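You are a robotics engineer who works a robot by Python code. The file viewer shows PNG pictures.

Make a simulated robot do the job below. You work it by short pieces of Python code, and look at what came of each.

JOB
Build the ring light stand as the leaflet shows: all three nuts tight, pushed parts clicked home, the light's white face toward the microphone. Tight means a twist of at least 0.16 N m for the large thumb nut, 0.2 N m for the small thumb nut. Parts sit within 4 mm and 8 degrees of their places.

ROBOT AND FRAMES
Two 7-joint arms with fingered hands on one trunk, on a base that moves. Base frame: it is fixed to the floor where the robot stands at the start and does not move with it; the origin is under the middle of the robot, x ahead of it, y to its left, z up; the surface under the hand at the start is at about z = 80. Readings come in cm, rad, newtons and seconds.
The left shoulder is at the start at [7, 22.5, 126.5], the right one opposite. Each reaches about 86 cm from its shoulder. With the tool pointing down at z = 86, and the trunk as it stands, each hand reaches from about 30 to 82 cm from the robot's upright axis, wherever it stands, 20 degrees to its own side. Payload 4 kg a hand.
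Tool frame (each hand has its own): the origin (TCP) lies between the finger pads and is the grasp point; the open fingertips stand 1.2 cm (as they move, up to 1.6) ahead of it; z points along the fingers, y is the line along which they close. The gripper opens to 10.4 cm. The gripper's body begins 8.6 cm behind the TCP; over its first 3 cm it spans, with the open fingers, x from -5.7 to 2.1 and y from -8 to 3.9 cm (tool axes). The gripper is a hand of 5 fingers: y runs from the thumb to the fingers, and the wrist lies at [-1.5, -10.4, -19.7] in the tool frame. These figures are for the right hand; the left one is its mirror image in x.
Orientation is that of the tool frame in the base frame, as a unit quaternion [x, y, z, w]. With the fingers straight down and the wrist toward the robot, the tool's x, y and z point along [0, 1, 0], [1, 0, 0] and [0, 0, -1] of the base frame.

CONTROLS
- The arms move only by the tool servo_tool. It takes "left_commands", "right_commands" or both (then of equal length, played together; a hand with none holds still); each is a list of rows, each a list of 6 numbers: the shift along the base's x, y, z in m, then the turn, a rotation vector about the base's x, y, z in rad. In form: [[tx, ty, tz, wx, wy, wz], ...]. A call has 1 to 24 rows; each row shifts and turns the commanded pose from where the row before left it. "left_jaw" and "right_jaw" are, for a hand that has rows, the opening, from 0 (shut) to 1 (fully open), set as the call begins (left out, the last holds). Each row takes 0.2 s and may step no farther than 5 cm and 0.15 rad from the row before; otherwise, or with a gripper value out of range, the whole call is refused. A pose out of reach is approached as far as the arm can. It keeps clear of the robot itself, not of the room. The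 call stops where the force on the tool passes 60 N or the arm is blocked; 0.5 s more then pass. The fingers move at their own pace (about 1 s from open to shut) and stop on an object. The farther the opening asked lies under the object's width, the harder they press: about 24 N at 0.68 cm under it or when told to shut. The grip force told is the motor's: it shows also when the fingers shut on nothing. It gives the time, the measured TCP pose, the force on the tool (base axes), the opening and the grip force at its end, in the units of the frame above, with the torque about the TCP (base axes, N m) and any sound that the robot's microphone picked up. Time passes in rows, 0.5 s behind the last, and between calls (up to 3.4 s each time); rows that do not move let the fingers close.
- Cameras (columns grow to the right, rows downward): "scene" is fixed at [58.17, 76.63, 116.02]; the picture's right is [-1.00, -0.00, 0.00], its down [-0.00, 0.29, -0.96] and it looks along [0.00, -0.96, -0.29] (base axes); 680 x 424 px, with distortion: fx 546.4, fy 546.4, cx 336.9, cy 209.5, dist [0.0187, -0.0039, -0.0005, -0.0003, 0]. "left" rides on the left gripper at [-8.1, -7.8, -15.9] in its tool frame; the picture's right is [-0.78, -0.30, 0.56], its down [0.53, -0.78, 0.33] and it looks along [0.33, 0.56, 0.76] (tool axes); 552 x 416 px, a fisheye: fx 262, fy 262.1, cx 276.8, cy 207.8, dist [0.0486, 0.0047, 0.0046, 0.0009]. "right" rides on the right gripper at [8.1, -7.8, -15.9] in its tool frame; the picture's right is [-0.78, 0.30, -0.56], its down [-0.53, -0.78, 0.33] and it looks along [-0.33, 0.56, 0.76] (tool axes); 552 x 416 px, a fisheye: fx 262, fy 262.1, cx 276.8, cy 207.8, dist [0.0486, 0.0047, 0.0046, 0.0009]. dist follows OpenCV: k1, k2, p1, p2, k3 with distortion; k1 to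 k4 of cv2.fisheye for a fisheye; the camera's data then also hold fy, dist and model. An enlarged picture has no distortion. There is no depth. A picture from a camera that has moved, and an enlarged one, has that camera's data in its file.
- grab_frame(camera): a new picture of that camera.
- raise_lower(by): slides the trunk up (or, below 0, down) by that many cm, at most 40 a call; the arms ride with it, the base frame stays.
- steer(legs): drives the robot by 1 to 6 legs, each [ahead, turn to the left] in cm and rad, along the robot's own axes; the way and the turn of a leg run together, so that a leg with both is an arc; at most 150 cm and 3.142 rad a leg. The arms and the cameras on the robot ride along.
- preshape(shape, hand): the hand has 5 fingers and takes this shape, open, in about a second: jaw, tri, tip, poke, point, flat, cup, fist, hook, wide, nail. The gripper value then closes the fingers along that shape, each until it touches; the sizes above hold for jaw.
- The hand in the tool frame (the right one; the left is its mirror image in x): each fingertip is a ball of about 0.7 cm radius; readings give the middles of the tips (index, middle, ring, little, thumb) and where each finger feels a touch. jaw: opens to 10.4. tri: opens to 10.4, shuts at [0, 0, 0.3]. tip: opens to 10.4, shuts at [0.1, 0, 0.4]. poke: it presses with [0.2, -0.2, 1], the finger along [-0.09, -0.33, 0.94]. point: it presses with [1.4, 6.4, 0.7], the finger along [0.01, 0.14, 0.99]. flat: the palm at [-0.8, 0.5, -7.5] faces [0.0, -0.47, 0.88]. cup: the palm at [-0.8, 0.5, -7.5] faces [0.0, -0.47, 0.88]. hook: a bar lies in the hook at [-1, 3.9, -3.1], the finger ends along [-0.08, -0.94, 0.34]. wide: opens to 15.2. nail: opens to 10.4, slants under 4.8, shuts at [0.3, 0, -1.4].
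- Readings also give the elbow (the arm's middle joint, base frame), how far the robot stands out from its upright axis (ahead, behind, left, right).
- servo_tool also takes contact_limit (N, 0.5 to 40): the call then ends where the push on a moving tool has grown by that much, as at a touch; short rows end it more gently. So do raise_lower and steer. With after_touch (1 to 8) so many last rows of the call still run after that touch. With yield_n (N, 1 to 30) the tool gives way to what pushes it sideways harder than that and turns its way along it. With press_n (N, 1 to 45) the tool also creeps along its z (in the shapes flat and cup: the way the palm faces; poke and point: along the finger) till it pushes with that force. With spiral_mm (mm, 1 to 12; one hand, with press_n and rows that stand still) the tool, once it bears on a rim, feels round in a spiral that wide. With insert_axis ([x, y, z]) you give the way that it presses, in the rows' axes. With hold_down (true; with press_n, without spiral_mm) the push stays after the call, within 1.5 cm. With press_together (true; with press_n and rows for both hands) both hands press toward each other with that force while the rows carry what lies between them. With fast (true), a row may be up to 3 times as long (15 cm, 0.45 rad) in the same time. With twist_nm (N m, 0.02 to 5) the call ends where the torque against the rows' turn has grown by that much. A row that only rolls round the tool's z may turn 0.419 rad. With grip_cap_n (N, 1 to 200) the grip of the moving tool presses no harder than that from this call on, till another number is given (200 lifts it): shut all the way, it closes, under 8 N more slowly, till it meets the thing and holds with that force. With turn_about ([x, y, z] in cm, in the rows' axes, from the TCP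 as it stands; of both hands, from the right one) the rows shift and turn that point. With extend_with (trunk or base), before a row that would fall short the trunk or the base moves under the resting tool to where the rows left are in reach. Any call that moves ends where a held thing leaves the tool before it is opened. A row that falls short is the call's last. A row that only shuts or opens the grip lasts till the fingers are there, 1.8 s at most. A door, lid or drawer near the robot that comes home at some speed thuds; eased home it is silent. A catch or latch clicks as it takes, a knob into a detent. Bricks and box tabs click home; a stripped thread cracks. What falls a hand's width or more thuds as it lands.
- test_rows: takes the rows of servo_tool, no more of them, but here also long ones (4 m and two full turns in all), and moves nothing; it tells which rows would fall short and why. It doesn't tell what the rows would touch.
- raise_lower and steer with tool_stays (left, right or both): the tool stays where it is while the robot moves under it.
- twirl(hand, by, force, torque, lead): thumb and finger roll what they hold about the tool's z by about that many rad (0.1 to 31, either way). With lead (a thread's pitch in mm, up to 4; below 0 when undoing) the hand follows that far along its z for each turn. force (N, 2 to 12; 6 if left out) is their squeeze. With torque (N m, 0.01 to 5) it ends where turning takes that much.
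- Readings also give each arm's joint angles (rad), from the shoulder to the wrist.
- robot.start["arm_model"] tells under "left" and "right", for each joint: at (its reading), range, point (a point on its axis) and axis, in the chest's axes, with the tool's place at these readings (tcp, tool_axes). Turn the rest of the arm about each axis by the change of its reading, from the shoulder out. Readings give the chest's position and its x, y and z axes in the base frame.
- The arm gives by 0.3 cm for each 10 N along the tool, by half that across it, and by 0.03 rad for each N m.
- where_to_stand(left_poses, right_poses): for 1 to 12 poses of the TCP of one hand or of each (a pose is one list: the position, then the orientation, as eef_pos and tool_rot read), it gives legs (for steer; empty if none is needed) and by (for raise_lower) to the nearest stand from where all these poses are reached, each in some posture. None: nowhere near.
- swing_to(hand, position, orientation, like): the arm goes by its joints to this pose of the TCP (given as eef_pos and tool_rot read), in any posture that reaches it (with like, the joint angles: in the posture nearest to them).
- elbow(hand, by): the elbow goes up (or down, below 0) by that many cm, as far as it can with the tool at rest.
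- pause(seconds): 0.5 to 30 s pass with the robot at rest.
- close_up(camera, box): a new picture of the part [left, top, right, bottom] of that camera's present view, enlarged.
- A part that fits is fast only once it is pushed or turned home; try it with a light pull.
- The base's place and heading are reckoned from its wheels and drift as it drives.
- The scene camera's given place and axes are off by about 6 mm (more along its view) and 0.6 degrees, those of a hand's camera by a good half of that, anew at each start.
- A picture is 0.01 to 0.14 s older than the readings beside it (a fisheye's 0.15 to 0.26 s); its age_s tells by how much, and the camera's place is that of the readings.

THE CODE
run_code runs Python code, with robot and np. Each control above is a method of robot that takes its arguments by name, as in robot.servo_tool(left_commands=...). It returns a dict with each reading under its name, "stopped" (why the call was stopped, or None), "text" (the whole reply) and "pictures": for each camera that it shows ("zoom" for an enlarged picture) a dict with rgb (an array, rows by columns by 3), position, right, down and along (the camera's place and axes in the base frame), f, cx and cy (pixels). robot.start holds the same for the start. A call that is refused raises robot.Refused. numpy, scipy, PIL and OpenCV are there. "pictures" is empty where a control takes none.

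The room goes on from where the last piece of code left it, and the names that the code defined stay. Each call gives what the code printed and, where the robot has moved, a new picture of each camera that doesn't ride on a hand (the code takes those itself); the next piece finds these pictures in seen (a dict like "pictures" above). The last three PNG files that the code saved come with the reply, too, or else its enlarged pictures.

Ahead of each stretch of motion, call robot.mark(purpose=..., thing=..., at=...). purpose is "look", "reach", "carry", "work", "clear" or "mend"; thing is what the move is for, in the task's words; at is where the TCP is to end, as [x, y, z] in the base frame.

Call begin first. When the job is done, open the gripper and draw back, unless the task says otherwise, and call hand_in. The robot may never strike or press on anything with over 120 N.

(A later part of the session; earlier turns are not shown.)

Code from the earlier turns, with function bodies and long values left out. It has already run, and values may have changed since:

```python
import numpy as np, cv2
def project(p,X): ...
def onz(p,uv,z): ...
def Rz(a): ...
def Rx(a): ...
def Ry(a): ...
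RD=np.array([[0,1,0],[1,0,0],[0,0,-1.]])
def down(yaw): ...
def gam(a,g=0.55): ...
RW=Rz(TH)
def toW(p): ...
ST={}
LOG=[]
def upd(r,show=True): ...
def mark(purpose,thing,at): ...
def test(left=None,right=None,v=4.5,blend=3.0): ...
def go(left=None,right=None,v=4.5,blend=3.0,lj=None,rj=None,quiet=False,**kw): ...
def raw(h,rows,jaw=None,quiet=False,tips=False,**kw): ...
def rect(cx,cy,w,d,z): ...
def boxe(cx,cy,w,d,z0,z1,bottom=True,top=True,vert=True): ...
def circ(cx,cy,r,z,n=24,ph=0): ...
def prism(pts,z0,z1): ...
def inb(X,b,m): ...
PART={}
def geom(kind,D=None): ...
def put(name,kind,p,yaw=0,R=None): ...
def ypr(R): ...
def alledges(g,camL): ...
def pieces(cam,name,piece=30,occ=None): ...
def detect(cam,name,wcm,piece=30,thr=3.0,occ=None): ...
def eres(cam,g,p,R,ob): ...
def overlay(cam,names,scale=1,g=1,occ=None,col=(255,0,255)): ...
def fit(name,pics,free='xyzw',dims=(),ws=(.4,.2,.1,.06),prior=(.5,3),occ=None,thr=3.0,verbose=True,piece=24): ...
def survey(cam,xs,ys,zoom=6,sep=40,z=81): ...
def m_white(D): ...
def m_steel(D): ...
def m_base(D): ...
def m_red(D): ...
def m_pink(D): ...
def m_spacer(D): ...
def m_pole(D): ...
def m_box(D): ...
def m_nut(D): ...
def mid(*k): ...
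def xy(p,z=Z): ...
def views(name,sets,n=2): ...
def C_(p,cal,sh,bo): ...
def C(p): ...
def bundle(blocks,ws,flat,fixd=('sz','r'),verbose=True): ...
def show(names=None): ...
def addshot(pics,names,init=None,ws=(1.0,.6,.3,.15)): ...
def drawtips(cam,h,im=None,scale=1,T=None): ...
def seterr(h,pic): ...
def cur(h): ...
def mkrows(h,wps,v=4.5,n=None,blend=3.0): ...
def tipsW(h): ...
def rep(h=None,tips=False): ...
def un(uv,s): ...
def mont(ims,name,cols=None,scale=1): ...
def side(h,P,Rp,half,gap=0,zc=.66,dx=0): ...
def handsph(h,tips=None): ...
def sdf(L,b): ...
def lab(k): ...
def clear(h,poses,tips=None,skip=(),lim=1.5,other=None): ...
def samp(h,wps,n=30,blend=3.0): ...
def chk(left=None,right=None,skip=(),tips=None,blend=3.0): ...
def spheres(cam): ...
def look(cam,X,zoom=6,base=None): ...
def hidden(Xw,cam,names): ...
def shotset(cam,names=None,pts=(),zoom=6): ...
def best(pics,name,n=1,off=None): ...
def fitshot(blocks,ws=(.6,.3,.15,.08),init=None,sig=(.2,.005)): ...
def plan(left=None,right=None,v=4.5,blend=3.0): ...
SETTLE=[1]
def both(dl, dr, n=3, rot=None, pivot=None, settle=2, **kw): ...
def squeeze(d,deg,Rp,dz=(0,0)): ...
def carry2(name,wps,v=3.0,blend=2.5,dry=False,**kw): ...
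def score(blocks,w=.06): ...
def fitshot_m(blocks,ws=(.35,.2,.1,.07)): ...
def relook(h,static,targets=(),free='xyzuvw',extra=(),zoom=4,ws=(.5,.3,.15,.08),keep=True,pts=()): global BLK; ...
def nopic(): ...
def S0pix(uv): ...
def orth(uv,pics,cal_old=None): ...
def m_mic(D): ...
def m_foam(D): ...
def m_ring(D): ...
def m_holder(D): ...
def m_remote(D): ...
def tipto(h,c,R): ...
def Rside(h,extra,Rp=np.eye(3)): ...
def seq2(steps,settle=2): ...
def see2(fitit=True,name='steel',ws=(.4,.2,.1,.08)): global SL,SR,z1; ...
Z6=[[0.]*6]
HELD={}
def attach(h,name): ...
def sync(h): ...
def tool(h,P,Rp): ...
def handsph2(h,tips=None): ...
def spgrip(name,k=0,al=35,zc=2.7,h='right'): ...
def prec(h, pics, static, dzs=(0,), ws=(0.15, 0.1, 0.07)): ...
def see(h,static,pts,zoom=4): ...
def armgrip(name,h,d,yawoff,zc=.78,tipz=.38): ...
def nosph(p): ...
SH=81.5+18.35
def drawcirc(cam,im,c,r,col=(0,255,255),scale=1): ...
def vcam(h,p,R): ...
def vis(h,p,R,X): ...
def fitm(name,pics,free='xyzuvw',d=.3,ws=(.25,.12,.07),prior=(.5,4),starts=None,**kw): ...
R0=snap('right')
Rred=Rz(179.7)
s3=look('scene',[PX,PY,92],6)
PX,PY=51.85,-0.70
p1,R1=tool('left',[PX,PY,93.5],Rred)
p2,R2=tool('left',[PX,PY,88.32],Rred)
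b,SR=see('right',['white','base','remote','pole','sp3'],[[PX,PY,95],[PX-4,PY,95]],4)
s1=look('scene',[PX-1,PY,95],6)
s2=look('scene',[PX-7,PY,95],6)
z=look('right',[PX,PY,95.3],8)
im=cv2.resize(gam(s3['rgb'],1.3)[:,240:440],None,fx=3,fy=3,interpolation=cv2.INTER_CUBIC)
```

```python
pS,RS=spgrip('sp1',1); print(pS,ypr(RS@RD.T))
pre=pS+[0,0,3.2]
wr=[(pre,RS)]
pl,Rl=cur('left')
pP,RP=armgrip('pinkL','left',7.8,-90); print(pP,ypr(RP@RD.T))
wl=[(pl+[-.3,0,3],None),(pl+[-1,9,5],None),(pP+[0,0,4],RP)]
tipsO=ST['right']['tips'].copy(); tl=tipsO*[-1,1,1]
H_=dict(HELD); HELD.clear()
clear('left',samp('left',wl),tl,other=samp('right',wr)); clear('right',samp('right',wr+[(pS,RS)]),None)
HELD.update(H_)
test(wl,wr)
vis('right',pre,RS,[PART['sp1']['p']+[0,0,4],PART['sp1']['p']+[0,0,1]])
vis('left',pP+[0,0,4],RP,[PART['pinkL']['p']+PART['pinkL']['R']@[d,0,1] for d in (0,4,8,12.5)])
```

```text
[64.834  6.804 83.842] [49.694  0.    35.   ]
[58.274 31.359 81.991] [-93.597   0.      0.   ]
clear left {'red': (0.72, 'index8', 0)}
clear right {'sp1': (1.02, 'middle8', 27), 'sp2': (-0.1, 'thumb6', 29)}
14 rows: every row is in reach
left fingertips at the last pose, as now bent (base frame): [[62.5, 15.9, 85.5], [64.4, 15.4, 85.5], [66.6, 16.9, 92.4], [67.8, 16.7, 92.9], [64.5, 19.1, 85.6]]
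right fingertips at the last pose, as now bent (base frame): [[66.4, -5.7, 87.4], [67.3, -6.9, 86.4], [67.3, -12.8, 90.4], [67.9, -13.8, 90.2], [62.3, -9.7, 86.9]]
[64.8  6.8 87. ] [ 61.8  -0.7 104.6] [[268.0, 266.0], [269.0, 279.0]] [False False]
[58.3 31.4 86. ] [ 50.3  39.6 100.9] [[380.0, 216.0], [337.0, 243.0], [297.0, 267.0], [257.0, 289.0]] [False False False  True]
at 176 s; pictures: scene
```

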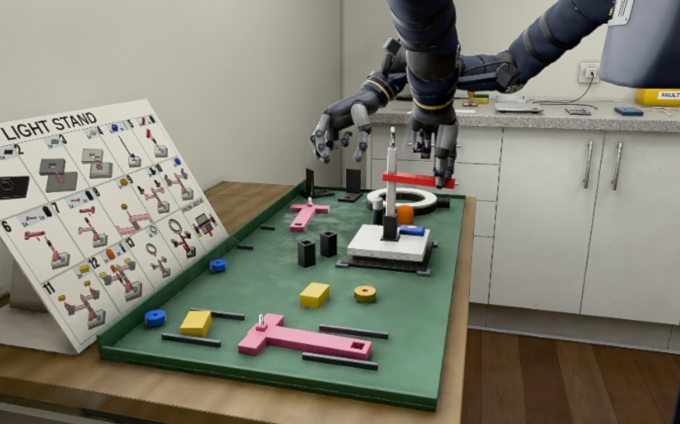

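```python
def tipsw(h,w,shape='tri'):
    t=np.array([[0.9,2.79,0.38],[-0.86,2.79,0.35],[-2.52,-0.65,-5.59],[-3.66,-0.86,-6.17],[0.0,-2.9,0.25]])
    t[:2,1]=w/2+.65; t[4,1]=-w/2-.75
    return t*[1 if h=='right' else -1,1,1]
for n in ['sp1','sp2']:
    for k in (0,1):
        for zc in (2.7,3.0):
            p,R=spgrip(n,k,zc=zc); print(n,k,zc,ypr(R@RD.T).round(0),end=' ')
            clear('right',[(p+[0,0,z],R) for z in (0,1,2)],tipsw('right',3.5))
```

```text
sp1 0 2.7 [-40.   0.  35.] clear right {'sp1': (0.63, 'middle8', 1), 'sp2': (0.17, 'little5', 0), 'pole': (-0.03, 'cuff', 0), 'otherhand': (-0.84, 'palm', 1)}
sp1 0 3.0 [-40.   0.  35.] clear right {'sp1': (0.63, 'middle8', 1), 'sp2': (0.47, 'little5', 0), 'pole': (-0.03, 'cuff', 0), 'otherhand': (-0.84, 'palm', 1)}
sp1 1 2.7 [50.  0. 35.] clear right {'sp1': (0.63, 'middle8', 1), 'sp2': (0.03, 'thumb6', 0)}
sp1 1 3.0 [50.  0. 35.] clear right {'sp1': (0.63, 'middle8', 1), 'sp2': (0.27, 'thumb6', 0)}
sp2 0 2.7 [-28.  -0.  35.] clear right {'white': (0.37, 'thumb7', 0), 'sp2': (0.63, 'middle8', 1), 'pole': (-1.37, 'cuff', 0), 'otherhand': (-4.0, 'wrist', 2)}
sp2 0 3.0 [-28.  -0.  35.] clear right {'white': (0.56, 'thumb7', 0), 'sp2': (0.63, 'middle8', 1), 'pole': (-1.37, 'cuff', 0), 'otherhand': (-3.97, 'wrist', 2)}
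sp2 1 2.7 [62.  0. 35.] clear right {'sp1': (0.54, 'middle7', 0), 'sp2': (0.63, 'middle8', 1)}
sp2 1 3.0 [62.  0. 35.] clear right {'sp1': (0.54, 'middle7', 0), 'sp2': (0.63, 'middle8', 1)}
at 176 s; pictures: none, as the robot has not moved
```

```python
pS,RS=spgrip('sp2',1,zc=2.8); pre=pS+[0,0,3.4]
del HELD['left']
mark('clear','red arm',pl+[-.3,0,3])
raw('left',[Z6,Z6,Z6],jaw=4.4/10.4,quiet=True)
s1=look('scene',[PX-4,PY,92],4); rep('left')
mont([s1],'b.png')
```

```text
Traceback (most recent call last):
  File "code107", line 4, in <module>
    raw('left',[Z6,Z6,Z6],jaw=4.4/10.4,quiet=True)
    ~~~^^^^^^^^^^^^^^^^^^^^^^^^^^^^^^^^^^^^^^^^^^^
ValueError: matmul: Input operand 1 has a mismatch in its core dimension 0, with gufunc signature (n?,k),(k,m?)->(n?,m?) (size 1 is different from 3)
at 176 s; pictures: none, as the robot has not moved
```

```python
print(Z6,SETTLE)
src='''
def go(left=None,right=None,v=4.5,blend=3.0,lj=None,rj=None,quiet=False,lead=0,settle=None,**kw):
    rows,n=plan(left,right,v,blend); s=SETTLE[0] if settle is None else settle
    rows={h:[[0.]*6]*lead+x+[[0.]*6]*s for h,x in rows.items()}; n+=lead+s
    k=-(-n//24); m=-(-n//k)
    for key in ['insert_axis','turn_about']:
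        if key in kw: kw[key]=[float(x) for x in RW@np.array(kw[key],float)]
    for i in range(0,n,m):
        a={h+'_commands':x[i:i+m] for h,x in rows.items()}
        if lj is not None and left: a['left_jaw']=float(lj)
        if rj is not None and right: a['right_jaw']=float(rj)
        r=upd(robot.servo_tool(**a,**kw))
        if r['stopped']: break
    if not quiet: rep(None if len(rows)==2 else list(rows)[0])
    return r
Z=[0,0,0]
'''
exec(src); open('/workdir/lib12.py','w').write(src)
wl=[(pl+[-.3,0,3],None),(pl+[-1,9,5],None),(pP+[0,0,4],RP)]
wr=[(pre,RS)]
clear('right',samp('right',wr+[(pS,RS)]),tipsw('right',3.4))
mark('reach','spacer and left pink arm',pre)
go(wl,wr,lj=4.6/10.4,rj=3.4/10.4,lead=2)
s1=look('scene',[PX-4,PY,92],4)
mont([s1],'b.png')
```

```text
[[0.0, 0.0, 0.0, 0.0, 0.0, 0.0]] [2]
clear right {'sp1': (0.57, 'middle7', 29), 'sp2': (0.58, 'middle8', 28)}
left p [58.22 31.4  85.86] ypr [-93.9   0.4  -0.6] F [1.1 0.3 0.4] M [-0.02  0.03 -0.02] w 4.69 g 0.0 q [ 1.3   0.93 -1.89  1.22  2.35 -1.   -1.75] el [ 35.  48. 122.]
right p [62.46  1.72 87.32] ypr [61.5  0.  34.8] F [1.  1.2 0. ] M [-0.02 -0.01  0.02] w 3.28 g 0.0 q [ 0.92  0.22 -1.06  0.86  1.74 -1.16 -0.59] el [ 42. -27. 109.]
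   t: 181.0 | left_mean force: [0.33, 0.03, -0.06] | right_mean force: [0.2, -0.17, -0.09] | left joints allow a turn about the tool's z of: [1.745, -0.873] | right joints allow a turn about the tool's z of: [2.269, -0.349] | chest position: [7.91, -1.81, 128.67]
at 181 s; pictures: scene, b.png
```

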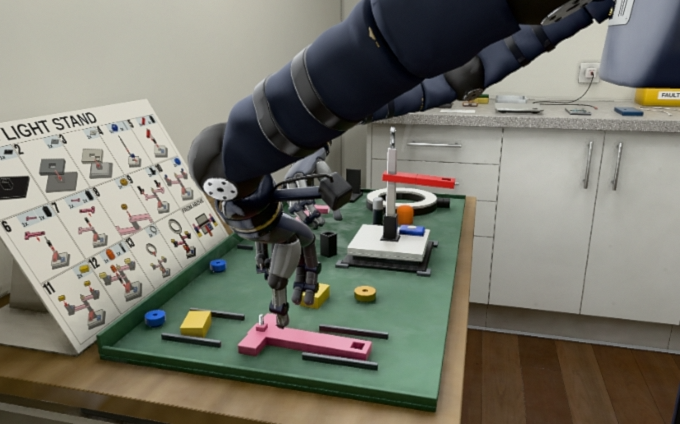

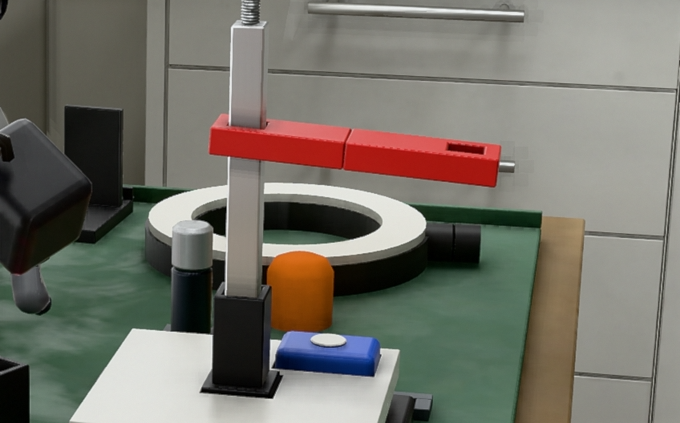

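```python
PART['red']['p']=np.array([51.86,-.68,94.4]); PART['red']['R']=Rz(179.7)@Ry(3.9)
b,SR=see('right',['white','base','sp1','sp2','sp3','remote'],[PART['sp2']['p']+[0,0,3]],4)
bl,SL=see('left',['pinkL','y1','y2','white','base'],[PART['pinkL']['p']+PART['pinkL']['R']@[d,0,1] for d in (2,9)],4)
mont([drawtips(C(SR[0]),'right',overlay(C(SR[0]),['sp1','sp2'],1,.7)),overlay(C(b),list(PART),1,.8),overlay(C(SL[0]),['pinkL'],1,.7),drawtips(C(SL[1]),'left',overlay(C(SL[1]),['pinkL'],1,.7)),overlay(C(bl),list(PART),1,.8)],'b.png',3)
print(cur('right')[0]-pre, cur('left')[0]-pP)
```

```text
[105, 103, 87] err right [-0.04 -0.16 -0.14] [ 4.3 -4.5  3. ]
[101, 101, 57] err left [ 0.17 -0.18 -0.07] [-3.9  1.7 -0.7]
[-0.009  0.033  0.015] [0.144 0.156 3.856]
at 181 s; pictures: b.png
```

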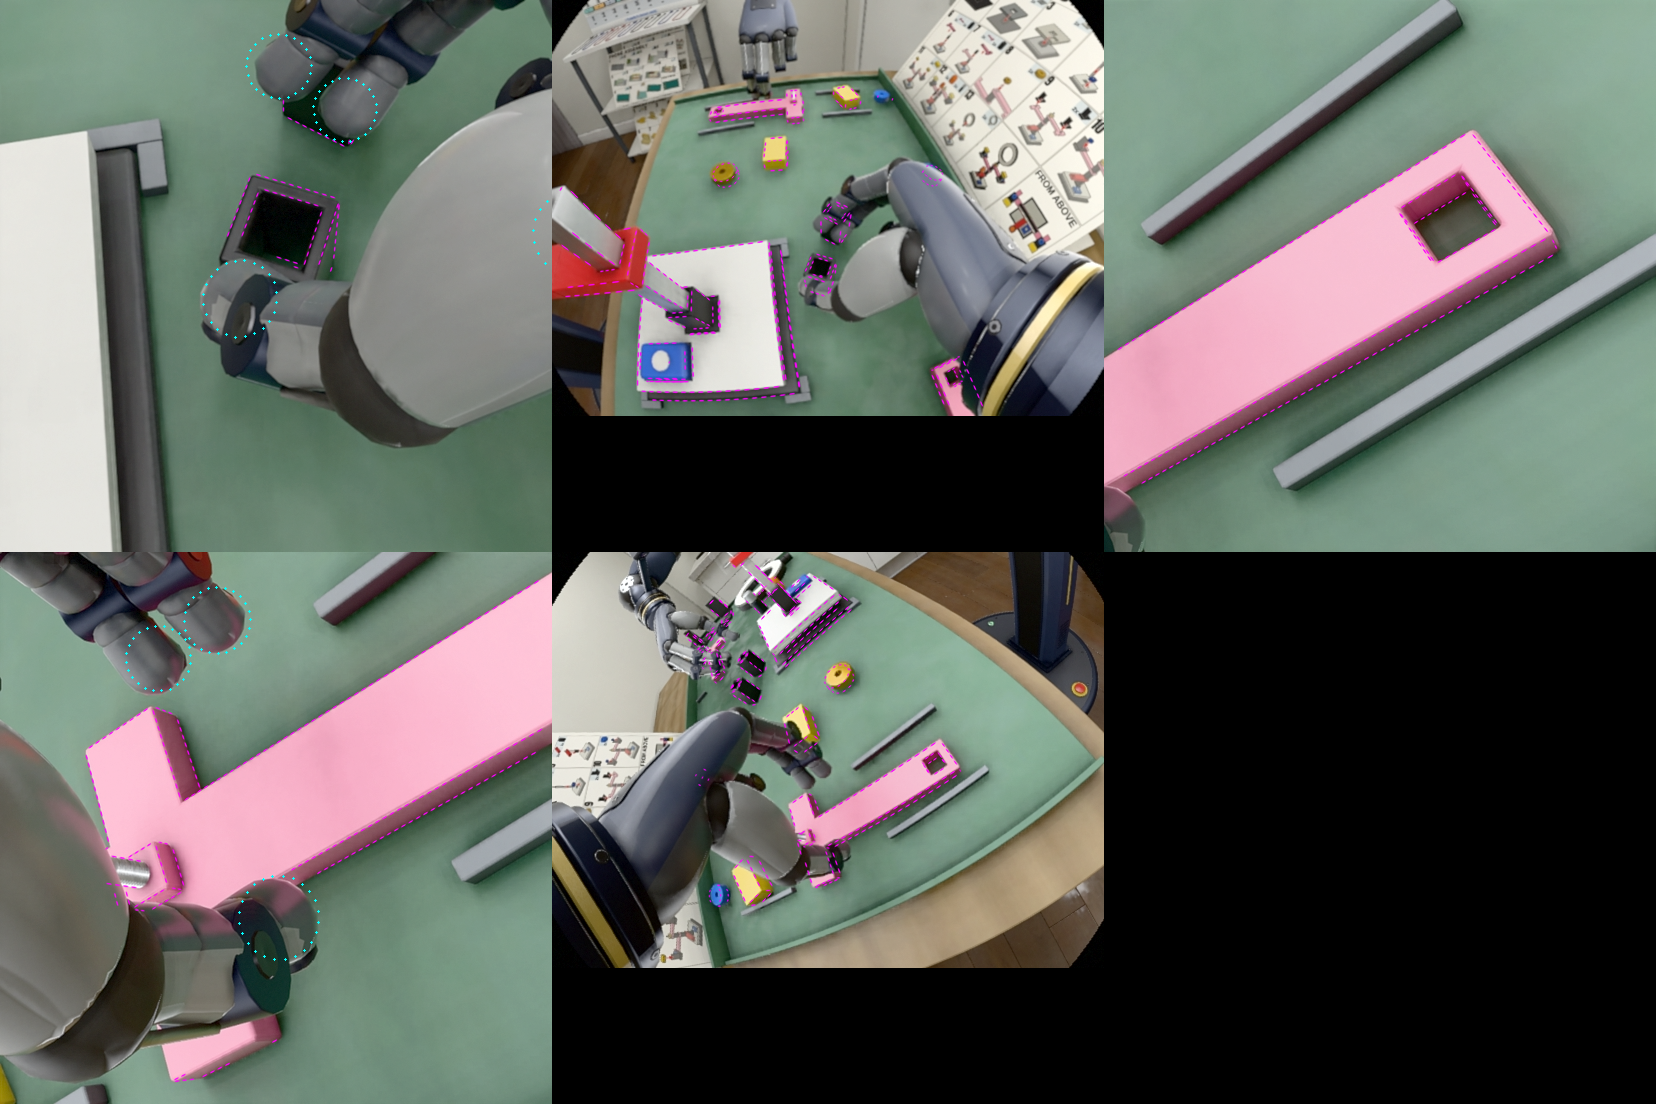

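```python
def extra(h,b,X,zoom=6):
    z=look(h,X,zoom); z['shot']=b['shot']; z['occ']=list(PART); return z
NL=[extra('left',bl,PART['nutL']['p']+[0,0,1])]; NA=[extra('left',bl,PART['nutA']['p']+[0,0,1])]; NL.append(extra('right',b,PART['nutL']['p']+[0,0,1]))
NA.append(extra('right',b,PART['nutA']['p']+[0,0,1]))
mark('reach','spacer and left pink arm',pS)
go([(pP+[0,0,1.5],RP),(pP,RP)],[(pS,RS)],v=1.2,blend=.5,contact_limit=5)
print(cur('right')[0]-pS, cur('left')[0]-pP)
```

```text
left p [58.42 31.43 82.  ] ypr [-93.5   0.2   0.3] F [1.2 0.3 0.3] M [-0.02 -0.   -0.05] w 4.69 g 0.0 q [ 1.21  0.89 -1.88  1.15  2.39 -0.94 -1.83] el [ 35.  47. 120.]
right p [62.55  1.78 83.98] ypr [61.6 -0.1 35.1] F [ 0.1  0.1 -0.1] M [ 0.01 -0.01 -0.02] w 3.28 g 0.0 q [ 0.9   0.14 -1.04  0.69  1.74 -1.16 -0.71] el [ 42. -25. 109.]
   t: 183.6 | left_mean force: [-0.27, -0.15, 0.06] | right_mean force: [-0.3, 0.23, -0.04] | left joints allow a turn about the tool's z of: [1.745, -1.047] | right joints allow a turn about the tool's z of: [2.094, -0.175] | chest position: [7.9, -1.8, 128.66]
[0.115 0.073 0.035] [0.143 0.073 0.006]
at 184 s; pictures: scene, 1132_zoom.png, 1134_zoom.png, 1136_zoom.png
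```

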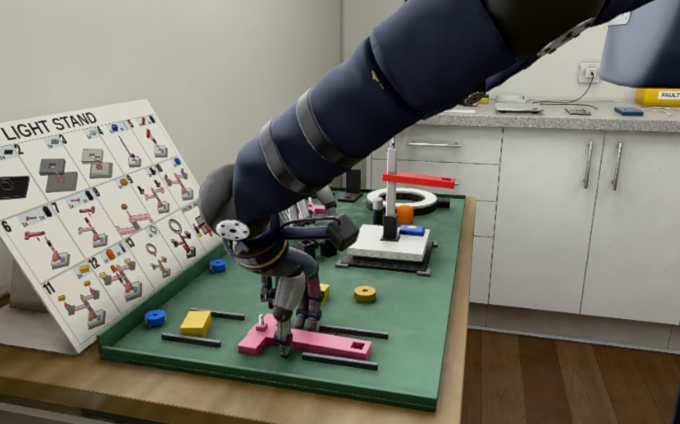

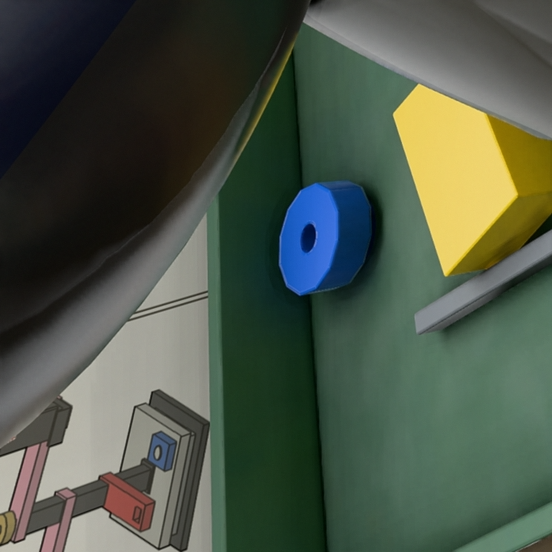

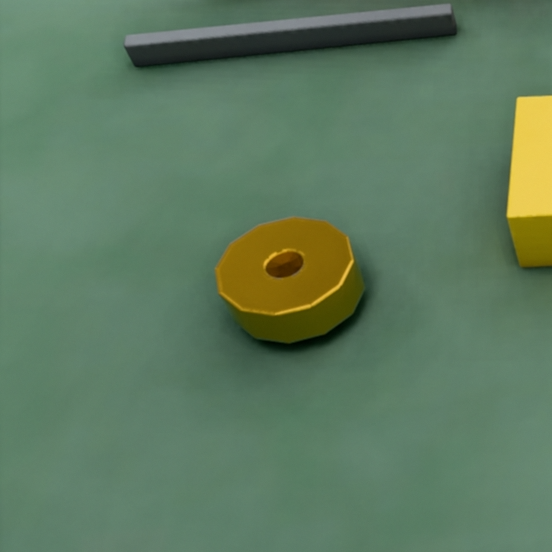

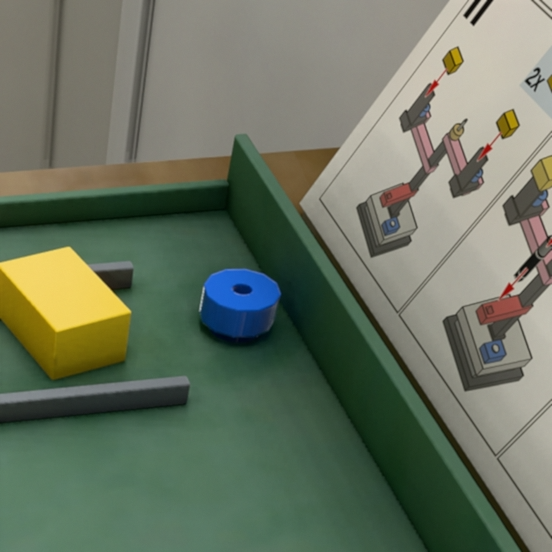

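```python
def shut(hs=('left','right'),**kw):
    a={}
    for h in hs: a[h+'_commands']=[[0.]*6]; a[h+'_jaw']=0.0
    upd(robot.servo_tool(**a,**kw))
    for h in hs: rep(h,True)
shut()
b,SR=see('right',['white','base','sp1','sp3','remote'],[PART['sp2']['p']+[0,0,3]],4)
bl,SL=see('left',['y2','white','base','y1'],[PART['pinkL']['p']+PART['pinkL']['R']@[d,0,1] for d in (2,9)],4)
s1=look('scene',PART['pinkL']['p']+[3,0,1],6); s2=look('scene',PART['pinkL']['p']+[11,0,1],6)
fitm('pinkL',SL[:2]+[s1,s2],'xyzuvw',d=.1); fitm('sp2',SR[:1],'xyw',d=.1)
mont([drawtips(C(SR[0]),'right',overlay(C(SR[0]),['sp1','sp2'],1,.7)),overlay(C(SL[0]),['pinkL'],1,.7),drawtips(C(SL[1]),'left',overlay(C(SL[1]),['pinkL'],1,.7)),overlay(C(s1),['pinkL'],1,.7),overlay(C(s2),['pinkL'],1,.7)],'b.png',3)
```

```text
left p [58.4  31.46 82.  ] ypr [-93.4   0.2   0.3] F [ 0.3  0.3 -0.3] M [-0.03  0.04 -0.02] w 2.0 g 24.2 q [ 1.21  0.89 -1.88  1.15  2.39 -0.94 -1.83] el [ 35.  47. 120.]
  tips [[-0.93, 1.86, 0.45], [0.84, 1.83, 0.43], [2.46, -0.59, -6.11], [3.55, -0.81, -6.68], [0.05, -1.87, 0.24]]
   t: 185.3 | left_mean force: [0.14, -0.11, 0.21] | left_touch: [[-0.94, 1.35, 0.45], [0.82, 1.27, 0.42], -, -, [0.07, -1.39, 0.35]] | right_mean force: [-0.21, -0.08, 0.31] | right_touch: [[0.69, 0.83, 0.36], [-1.0, 1.0, 0.44], -, -, [-0.01, -1.19, 0.26]] | left joints allow a turn about the tool's z of: [1.745, -1.047] | right joints allow a turn about the tool's z of: [2.094, -0.175] | chest position: [7.88, -1.79, 128.66]
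right p [62.53  1.78 84.03] ypr [61.6 -0.1 35.1] F [-0.6 -0.   2.1] M [ 0.02 -0.01  0.03] w 1.28 g 24.3 q [ 0.9   0.14 -1.04  0.69  1.74 -1.16 -0.71] el [ 42. -26. 109.]
  tips [[0.72, 1.35, 0.49], [-0.94, 1.41, 0.45], [-2.52, -0.7, -6.21], [-3.65, -0.79, -6.79], [-0.12, -1.7, 0.27]]
   t: 185.3 | left_mean force: [0.14, -0.11, 0.21] | left_touch: [[-0.94, 1.35, 0.45], [0.82, 1.27, 0.42], -, -, [0.07, -1.39, 0.35]] | right_mean force: [-0.21, -0.08, 0.31] | right_touch: [[0.69, 0.83, 0.36], [-1.0, 1.0, 0.44], -, -, [-0.01, -1.19, 0.26]] | left joints allow a turn about the tool's z of: [1.745, -1.047] | right joints allow a turn about the tool's z of: [2.094, -0.175] | chest position: [7.88, -1.79, 128.66]
[109, 94, 83, 77, 75, 75, 43] err right [ 0.03 -0.09 -0.08] [ 4.6 -3.  -0. ]
[91, 91, 58, 38] err left [ 0.27 -0.27 -0.12] [ 1.3  0.5 -0.1]
[190, 190, 190, 190, 190, 190, 190] pinkL [50.478 31.849 80.82 ] ypr [-2.3  -0.22  0.64] {} n [86, 46, 72, 78] med [0.36, 0.3, 0.32, 0.52] sd [0.004 0.004 0.005 0.001 0.001 0.001]
[22, 22, 21, 21, 21] sp2 [62.205  1.746 80.831] ypr [-25.23   0.    -0.  ] {} n [35] med [0.69] sd [0.007 0.01  0.012]
at 185 s; pictures: scene, b.png
```

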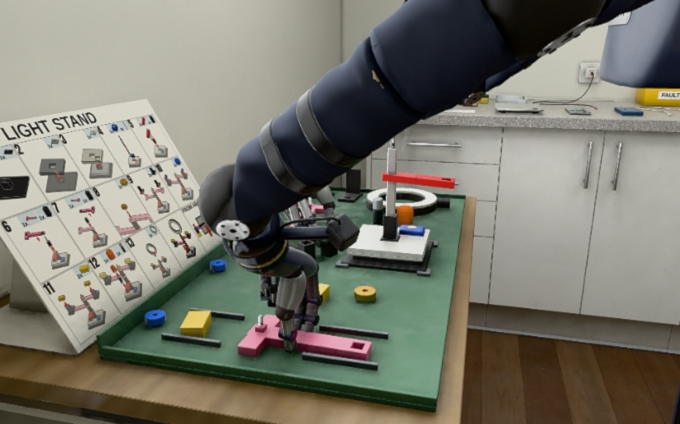

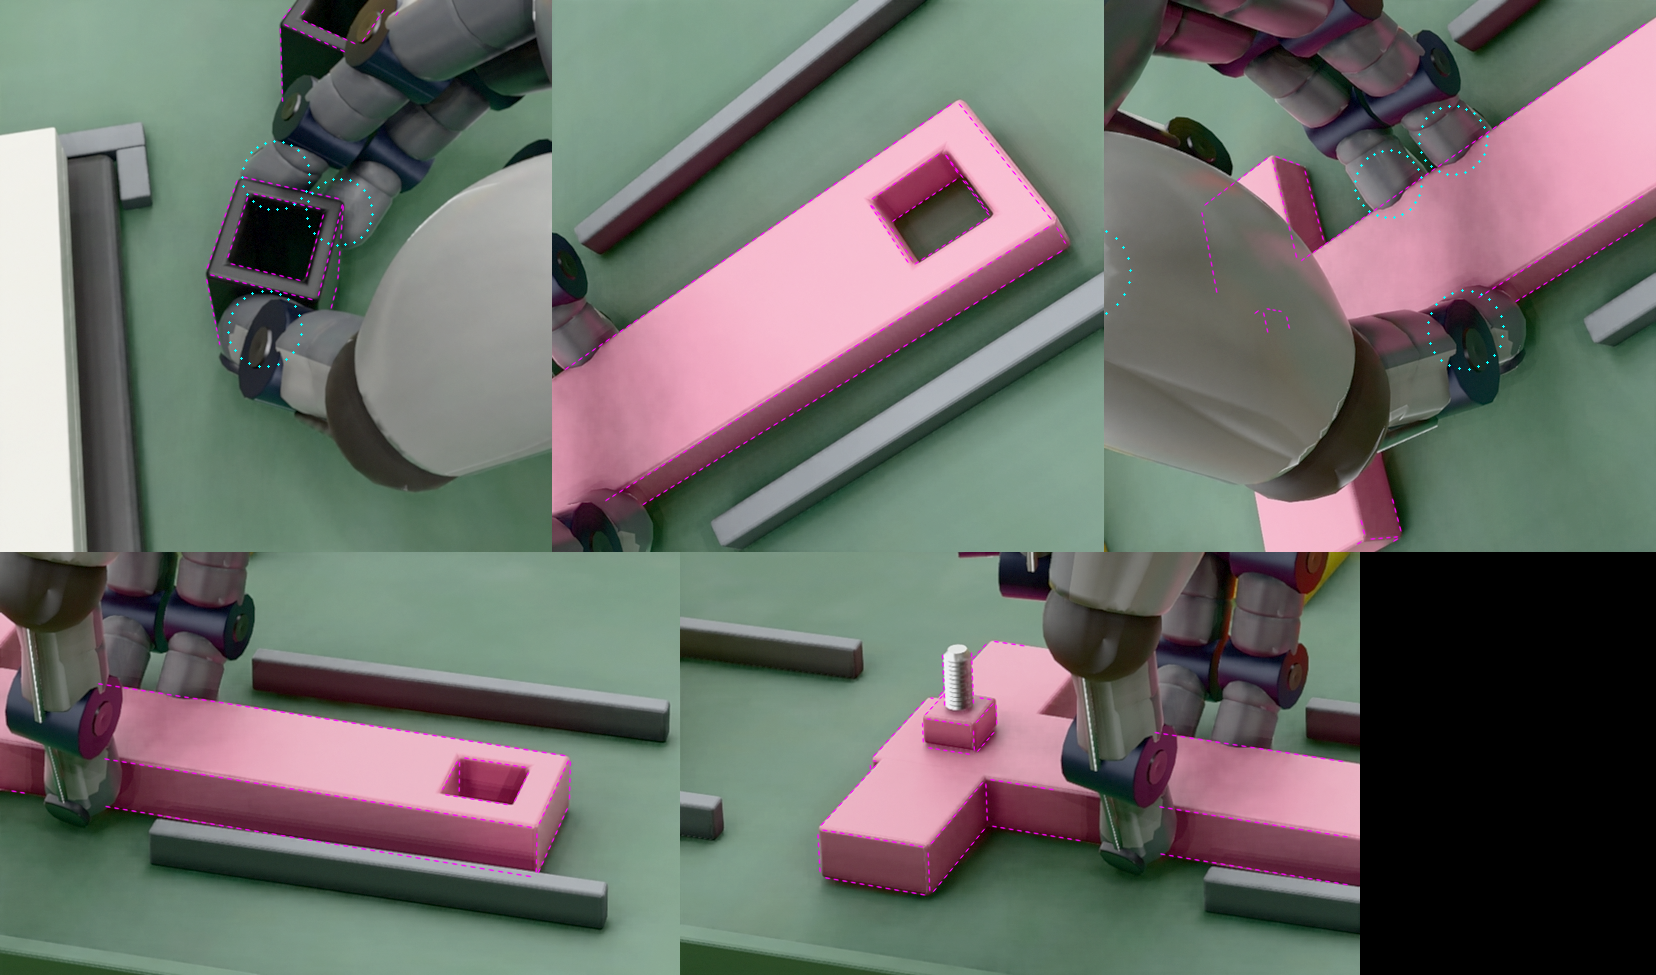

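```python
attach('left','pinkL'); attach('right','sp2')
Rsp=Rz(-90.3)
pT,RT=tool('right',[PX,PY,104.0],Rsp); print(pT,ypr(RT@RD.T))
pr,Rr=cur('right'); pl,Rl=cur('left')
wr=[(pr+[0,0,5.5],Rr),(np.array([59,-2.5,106.5]),Rz(25)@Rx(35)@RD),(pT+[0,0,.6],RT),(pT,RT)]
pW=np.array([57.5,22,99]); RWt=down(-50)
wl=[(pl+[0,0,4],Rl),(pW,RWt)]
chk(wl,wr); test(wl,wr)
vis('left',pW,RWt,[[PX,PY,103],[PX,PY,100],[PX,PY,90]])
vis('right',pT,RT,[[PX,PY,103],[PX,PY,100],[PX,PY,108]])
```

```text
[ 52.113  -1.012 107.262] [-3.626 -0.032 35.146]
clear left {'floor': (-0.05, 'index8', 0), 'rail1': (1.44, 'held', 0), 'rail2': (1.01, 'index7', 0)}
clear right {'sp1': (1.02, 'middle6', 0), 'pole': (0.69, 'held', 29), 'floor': (0.0, 'held', 0)}
14 rows: every row is in reach
left fingertips at the last pose, as now bent (base frame): [[60.7, 6.4, 98.6], [62.3, 7.2, 98.6], [62.6, 10.2, 105.1], [63.6, 10.7, 105.7], [59.9, 10.1, 98.7]]
right fingertips at the last pose, as now bent (base frame): [[51.9, -12.5, 107.2], [51.5, -13.9, 106.3], [48.1, -18.1, 110.9], [47.6, -19.3, 110.7], [48.8, -12.4, 107.0]]
[57.5 22.  99. ] [ 45.9  22.5 113.9] [[367.0, -13.0], [379.0, 14.0], [404.0, 85.0]] [False False False]
[ 52.1  -1.  107.3] [ 44.1  -3.2 124.8] [[268.0, 276.0], [269.0, 286.0], [267.0, 251.0]] [ True  True False]
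at 185 s; pictures: scene
```

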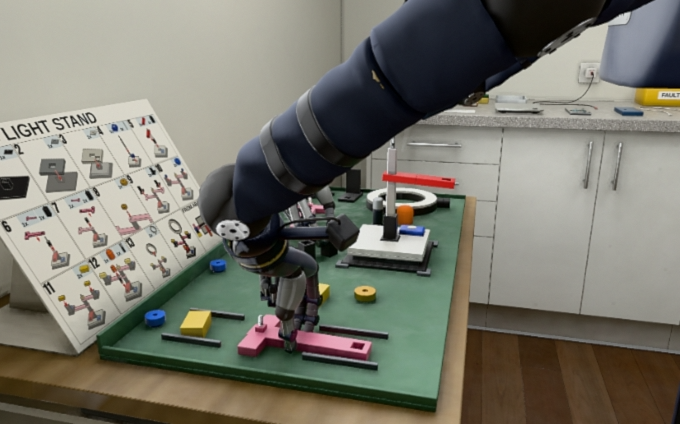

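```python
mark('carry','spacer',[PX+.26,PY-.3,92.7])
go(wl,wr)
sync('left'); sync('right')
b,SR=see('right',['white','base','remote','pole'],[[PX,PY,107.5]],4)
s1=look('scene',[PX,PY,105],6)
fitm('sp2',[s1,SR[0]],d=.15)
mont([overlay(C(s1),['sp2','pole'],1,.7),overlay(C(SR[0]),['sp2','pole'],1,.7),overlay(C(b),list(PART),1,.8)],'b.png',3)
```

```text
left p [57.51 21.93 98.96] ypr [-50.4  -0.5  -0.1] F [ 0.5 -0.5 -0.2] M [-0.01 -0.01  0.01] w 1.98 g 24.2 q [ 1.77  1.11 -2.14  1.96  1.55 -0.52 -0.07] el [ 31.  51. 131.]
right p [ 52.17  -1.05 107.07] ypr [-3.7  0.3 35.2] F [-0.8 -1.1  0.2] M [ 0.05 -0.02  0.03] w 1.14 g 24.3 q [ 0.87  0.68 -1.07  2.36  0.56 -1.37  1.7 ] el [ 37. -41. 112.]
   t: 188.7 | left_mean force: [0.27, 0.2, -0.34] | left_touch: [[-0.87, 1.42, 0.46], [0.97, 1.3, 0.34], -, -, [-0.02, -1.47, 0.3]] | right_mean force: [0.04, -0.09, -0.53] | right_touch: [[0.72, 0.88, 0.49], [-0.84, 0.97, 0.41], -, -, [-0.07, -1.25, 0.34]] | left joints allow a turn about the tool's z of: [0.0, 0.0] | right joints allow a turn about the tool's z of: [1.396, -1.047] | chest position: [7.94, -1.99, 128.5]
[47, 42, 42, 39, 37, 36, 35] err right [ 0.05  0.01 -0.14] [-0.3  0.8 -0.5]
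[40, 40, 37, 36, 35, 34, 32] sp2 [ 51.974  -0.548 103.909] ypr [-86.75  -1.68  -0.02] {} n [26, 36] med [0.58, 0.54] sd [0.014 0.013 0.014 0.004 0.004 0.007]
at 189 s; pictures: scene, b.png
```

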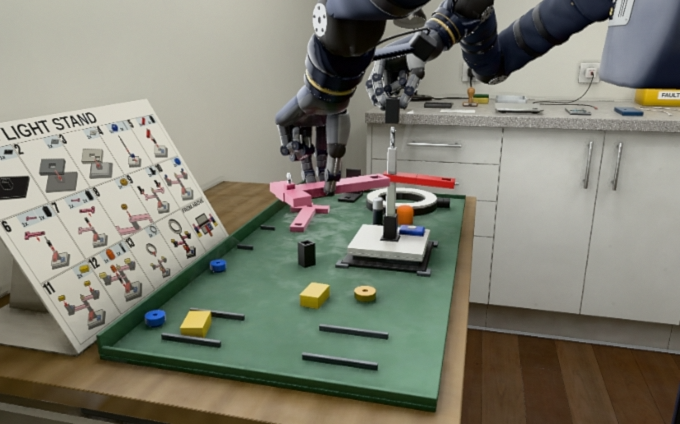

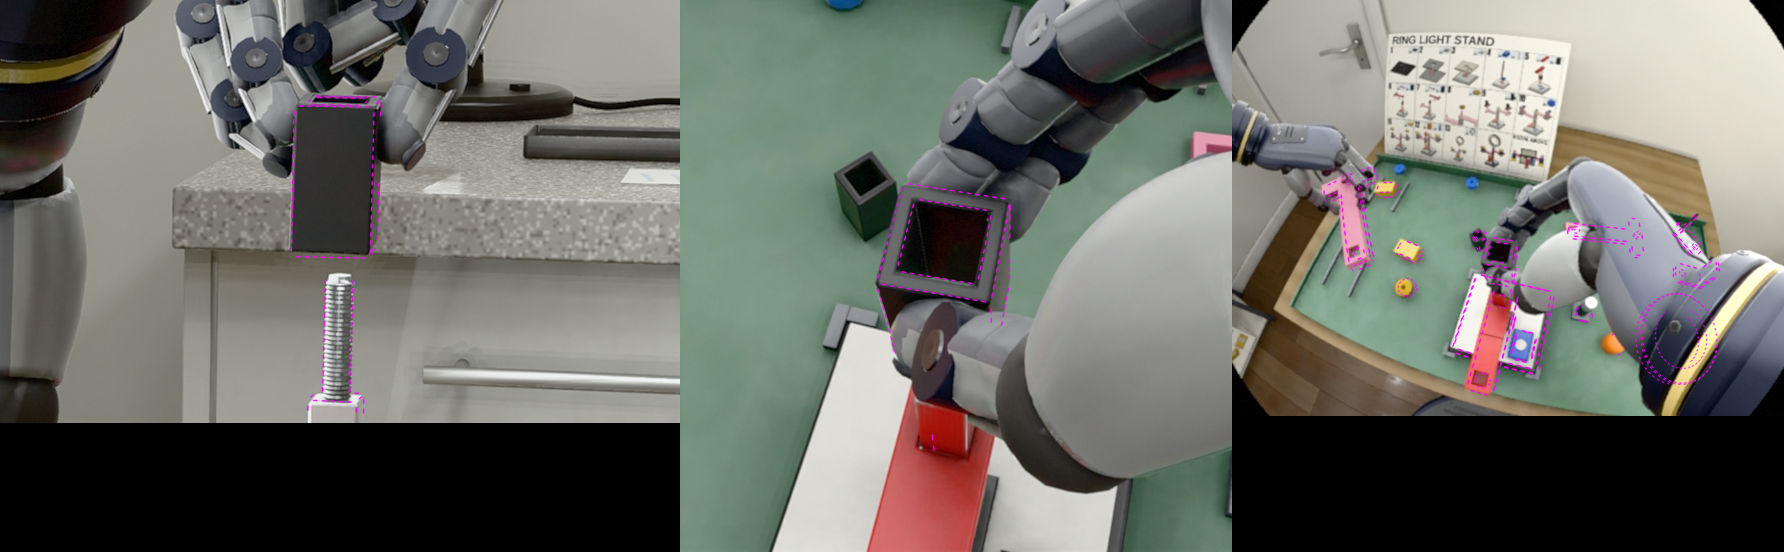

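```python
fit('sp2',[s1,SR[0]],'xyzuvw',dims=('t',),ws=(.15,.1,.06))
attach('right','sp2')
PXt=51.89
p1,R1=tool('right',[PXt,PY,103.6],Rsp); p2,R2=tool('right',[PXt,PY,SH+.45],Rsp)
go(None,[(p1,R1),(p2,R2)],v=.9,blend=.3,contact_limit=4)
sync('right')
b,SR=see('right',['white','base','remote','pole'],[[PX,PY,103.5]],4)
s1=look('scene',[PX,PY,101.5],6)
fitm('sp2',[s1,SR[0]],d=.15)
mont([overlay(C(s1),['sp2','pole'],1,.7),overlay(C(SR[0]),['sp2','pole'],1,.7),overlay(C(b),list(PART),1,.8)],'b.png',3)
```

```text
sp2 [ 51.979  -0.552 104.021] ypr [-86.67  -1.85   0.14] {'t': 3.938} n [30, 36] med [0.59, 0.57] sd [0.017 0.011 0.015 0.003 0.004 0.008 0.019]
right p [ 52.03  -1.16 103.41] ypr [-7.2  0.7 36.7] F [-0.2 -0.5  0.2] M [ 0.03 -0.04  0.04] w 1.22 g 23.6 q [ 0.75  0.69 -1.1   2.35  0.39 -1.31  1.76] el [ 34. -42. 110.]
   t: 191.8 | left_mean force: [0.02, 0.12, -0.75] | left_touch: [[-0.9, 1.37, 0.39], [0.96, 1.32, 0.4], -, -, [-0.09, -1.41, 0.27]] | right_mean force: [-0.13, -0.1, -0.05] | right_touch: [[0.82, 0.81, 0.36], [-0.81, 0.98, 0.38], -, -, [0.12, -1.17, 0.3]] | right joints allow a turn about the tool's z of: [1.396, -6.109] | chest position: [7.94, -1.98, 128.5]
[48, 47, 47] err right [ 0.03  0.02 -0.23] [ 0.8  1.3 -0.3]
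[41, 41, 40, 40, 40, 38, 35] sp2 [ 51.788  -0.666 100.379] ypr [-94.23  -0.15  -1.73] {} n [30, 31] med [0.48, 0.72] sd [0.014 0.016 0.008 0.004 0.004 0.009]
at 192 s; pictures: scene, b.png
```

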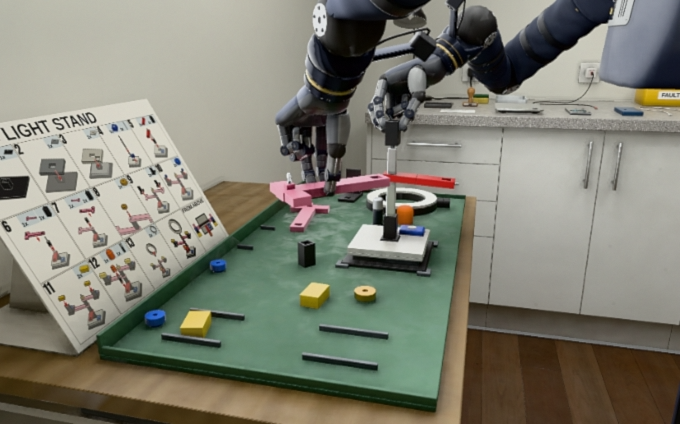

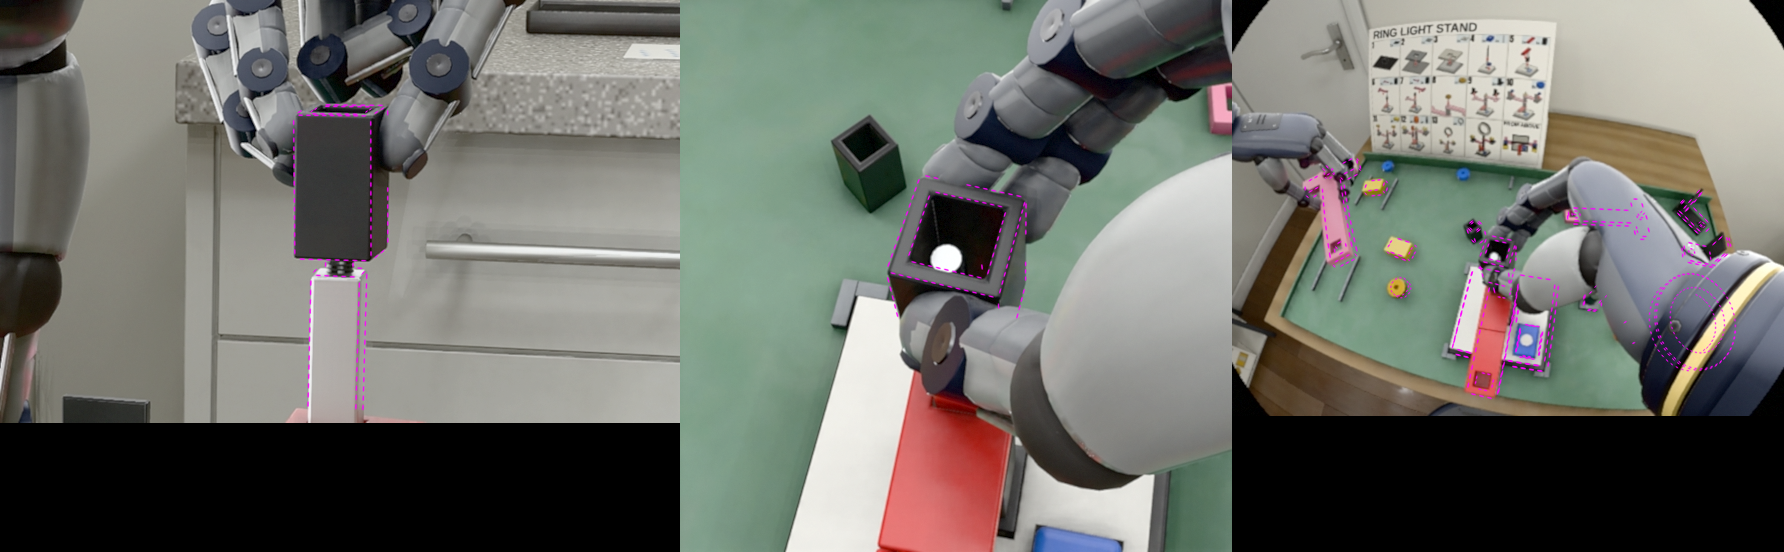

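```python
print(onz(C(SR[0]),[946-680,259],103.3), onz(C(SR[0]),[946-680,259],103.45), PART['sp2']['p']+PART['sp2']['R']@[0,0,3])
z=extra('right',b,[PX,PY,104],8)
fit('sp2',[s1,z],'xyzuvw',ws=(.1,.06))
mont([overlay(C(z),['sp2'],2,.6),cv2.resize(gam(s1['rgb'],.6)[60:340,240:440],None,fx=4,fy=4,interpolation=cv2.INTER_CUBIC)],'b.png')
```

```text
[ 51.798  -0.398 103.3  ] [ 51.734  -0.423 103.45 ] [ 51.879  -0.665 103.378]
sp2 [ 51.803  -0.695 100.379] ypr [-93.37  -0.43  -1.48] {} n [29, 73] med [0.69, 1.21] sd [0.015 0.008 0.008 0.002 0.004 0.005]
at 192 s; pictures: b.png
```

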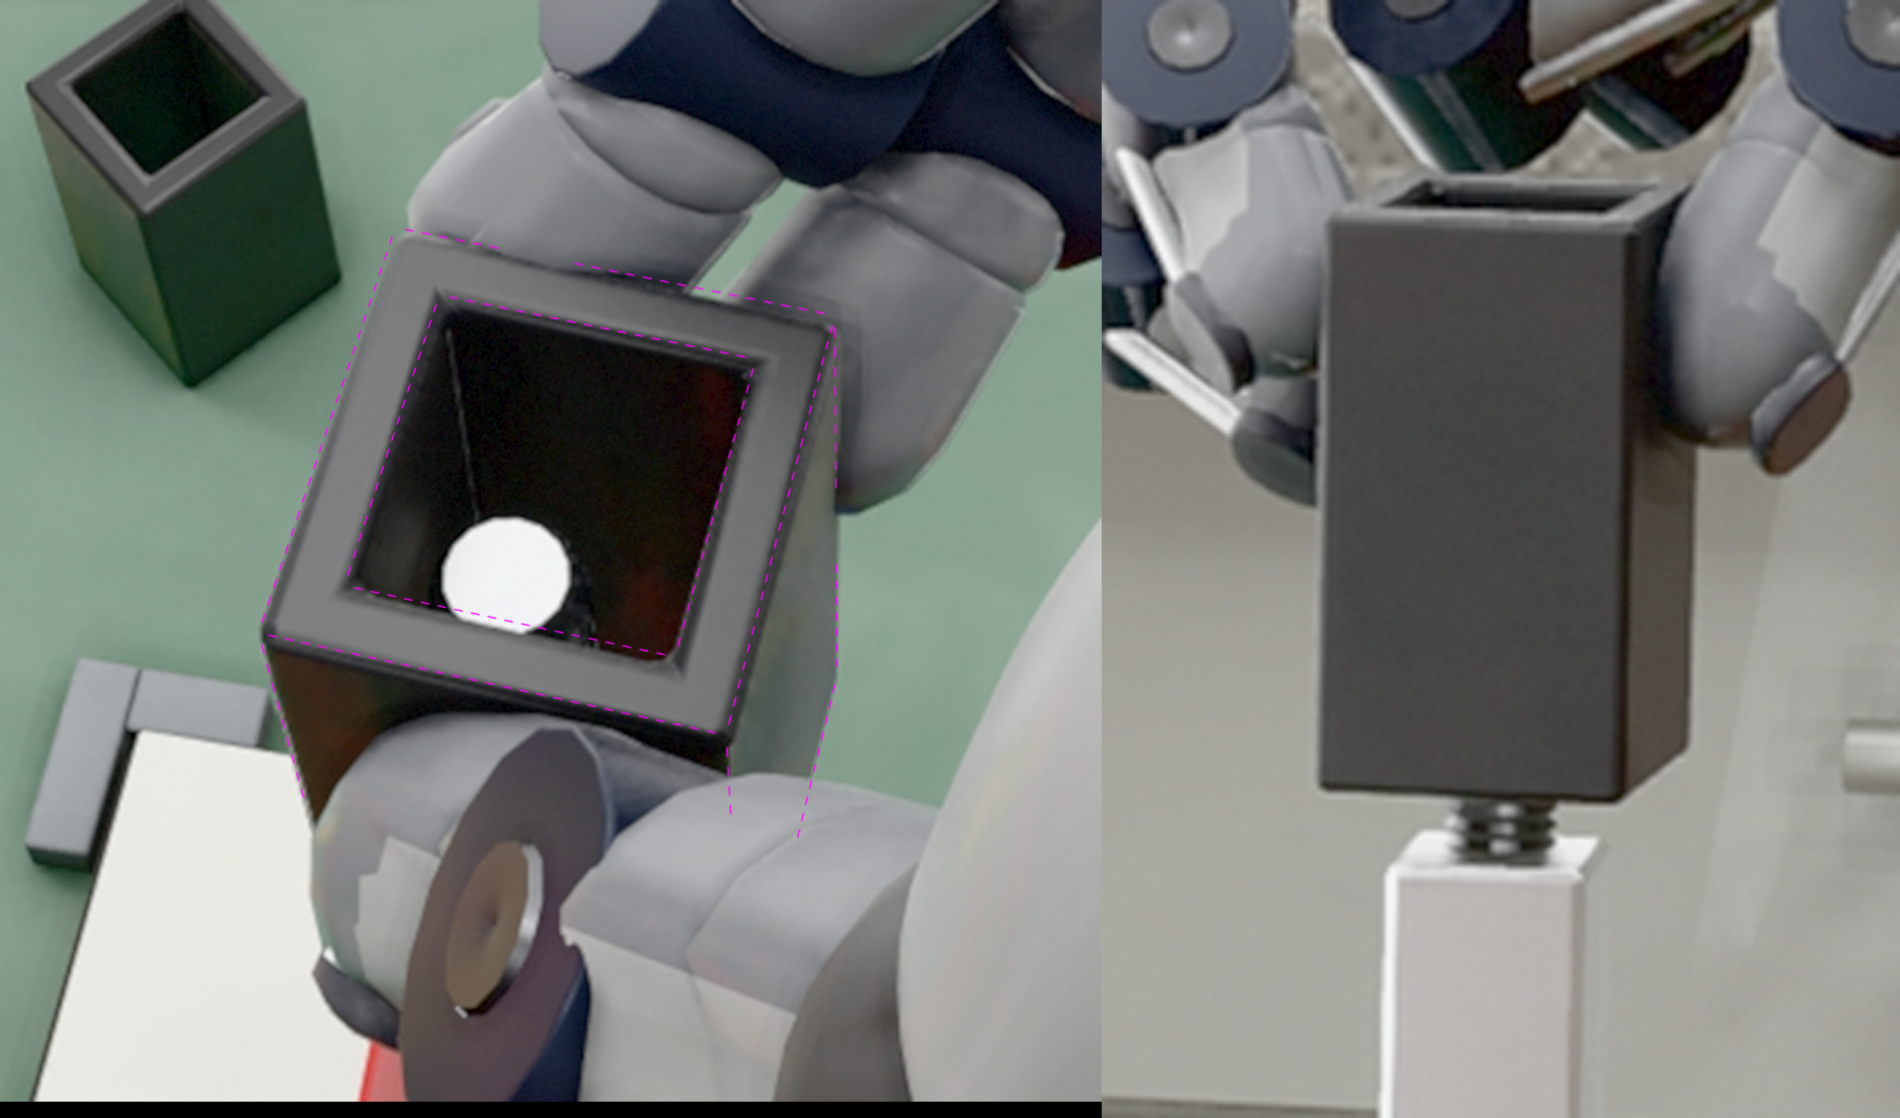

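```python
PART['sp2']['R']=Rz(-93.8)@Ry(-.3)@Rx(-1.6)
attach('right','sp2'); q=PART['sp2']['p']+[.02,.25,0]
p1,R1=tool('right',[q[0],q[1],100.25],Rsp); p2,R2=tool('right',[q[0],q[1],98.2],Rsp)
go(None,[(p1,R1),(p2,R2)],v=.5,blend=.05,contact_limit=5)
sync('right'); show(['sp2'])
```

```text
right p [ 51.95  -0.98 101.11] ypr [-3.8 -0.6 37.4] F [1.1 1.  0.5] M [ 0.   -0.01  0.01] w 1.23 g 24.2 q [ 0.71  0.72 -1.14  2.31  0.35 -1.18  1.72] el [ 33. -43. 110.]
   t: 195.0 | left_mean force: [-0.4, 0.05, -0.47] | left_touch: [[-0.83, 1.4, 0.38], [0.95, 1.34, 0.42], -, -, [-0.04, -1.34, 0.27]] | right_mean force: [1.16, 0.0, 0.45] | right_touch: [[0.8, 0.93, 0.42], [-0.82, 0.96, 0.37], -, -, [0.08, -1.27, 0.28]] | right joints allow a turn about the tool's z of: [1.571, -5.934] | chest position: [7.95, -1.97, 128.54]
sp2 [51.78 -0.5  98.17] [-90.4   0.3  -0.3]
at 195 s; pictures: scene
```

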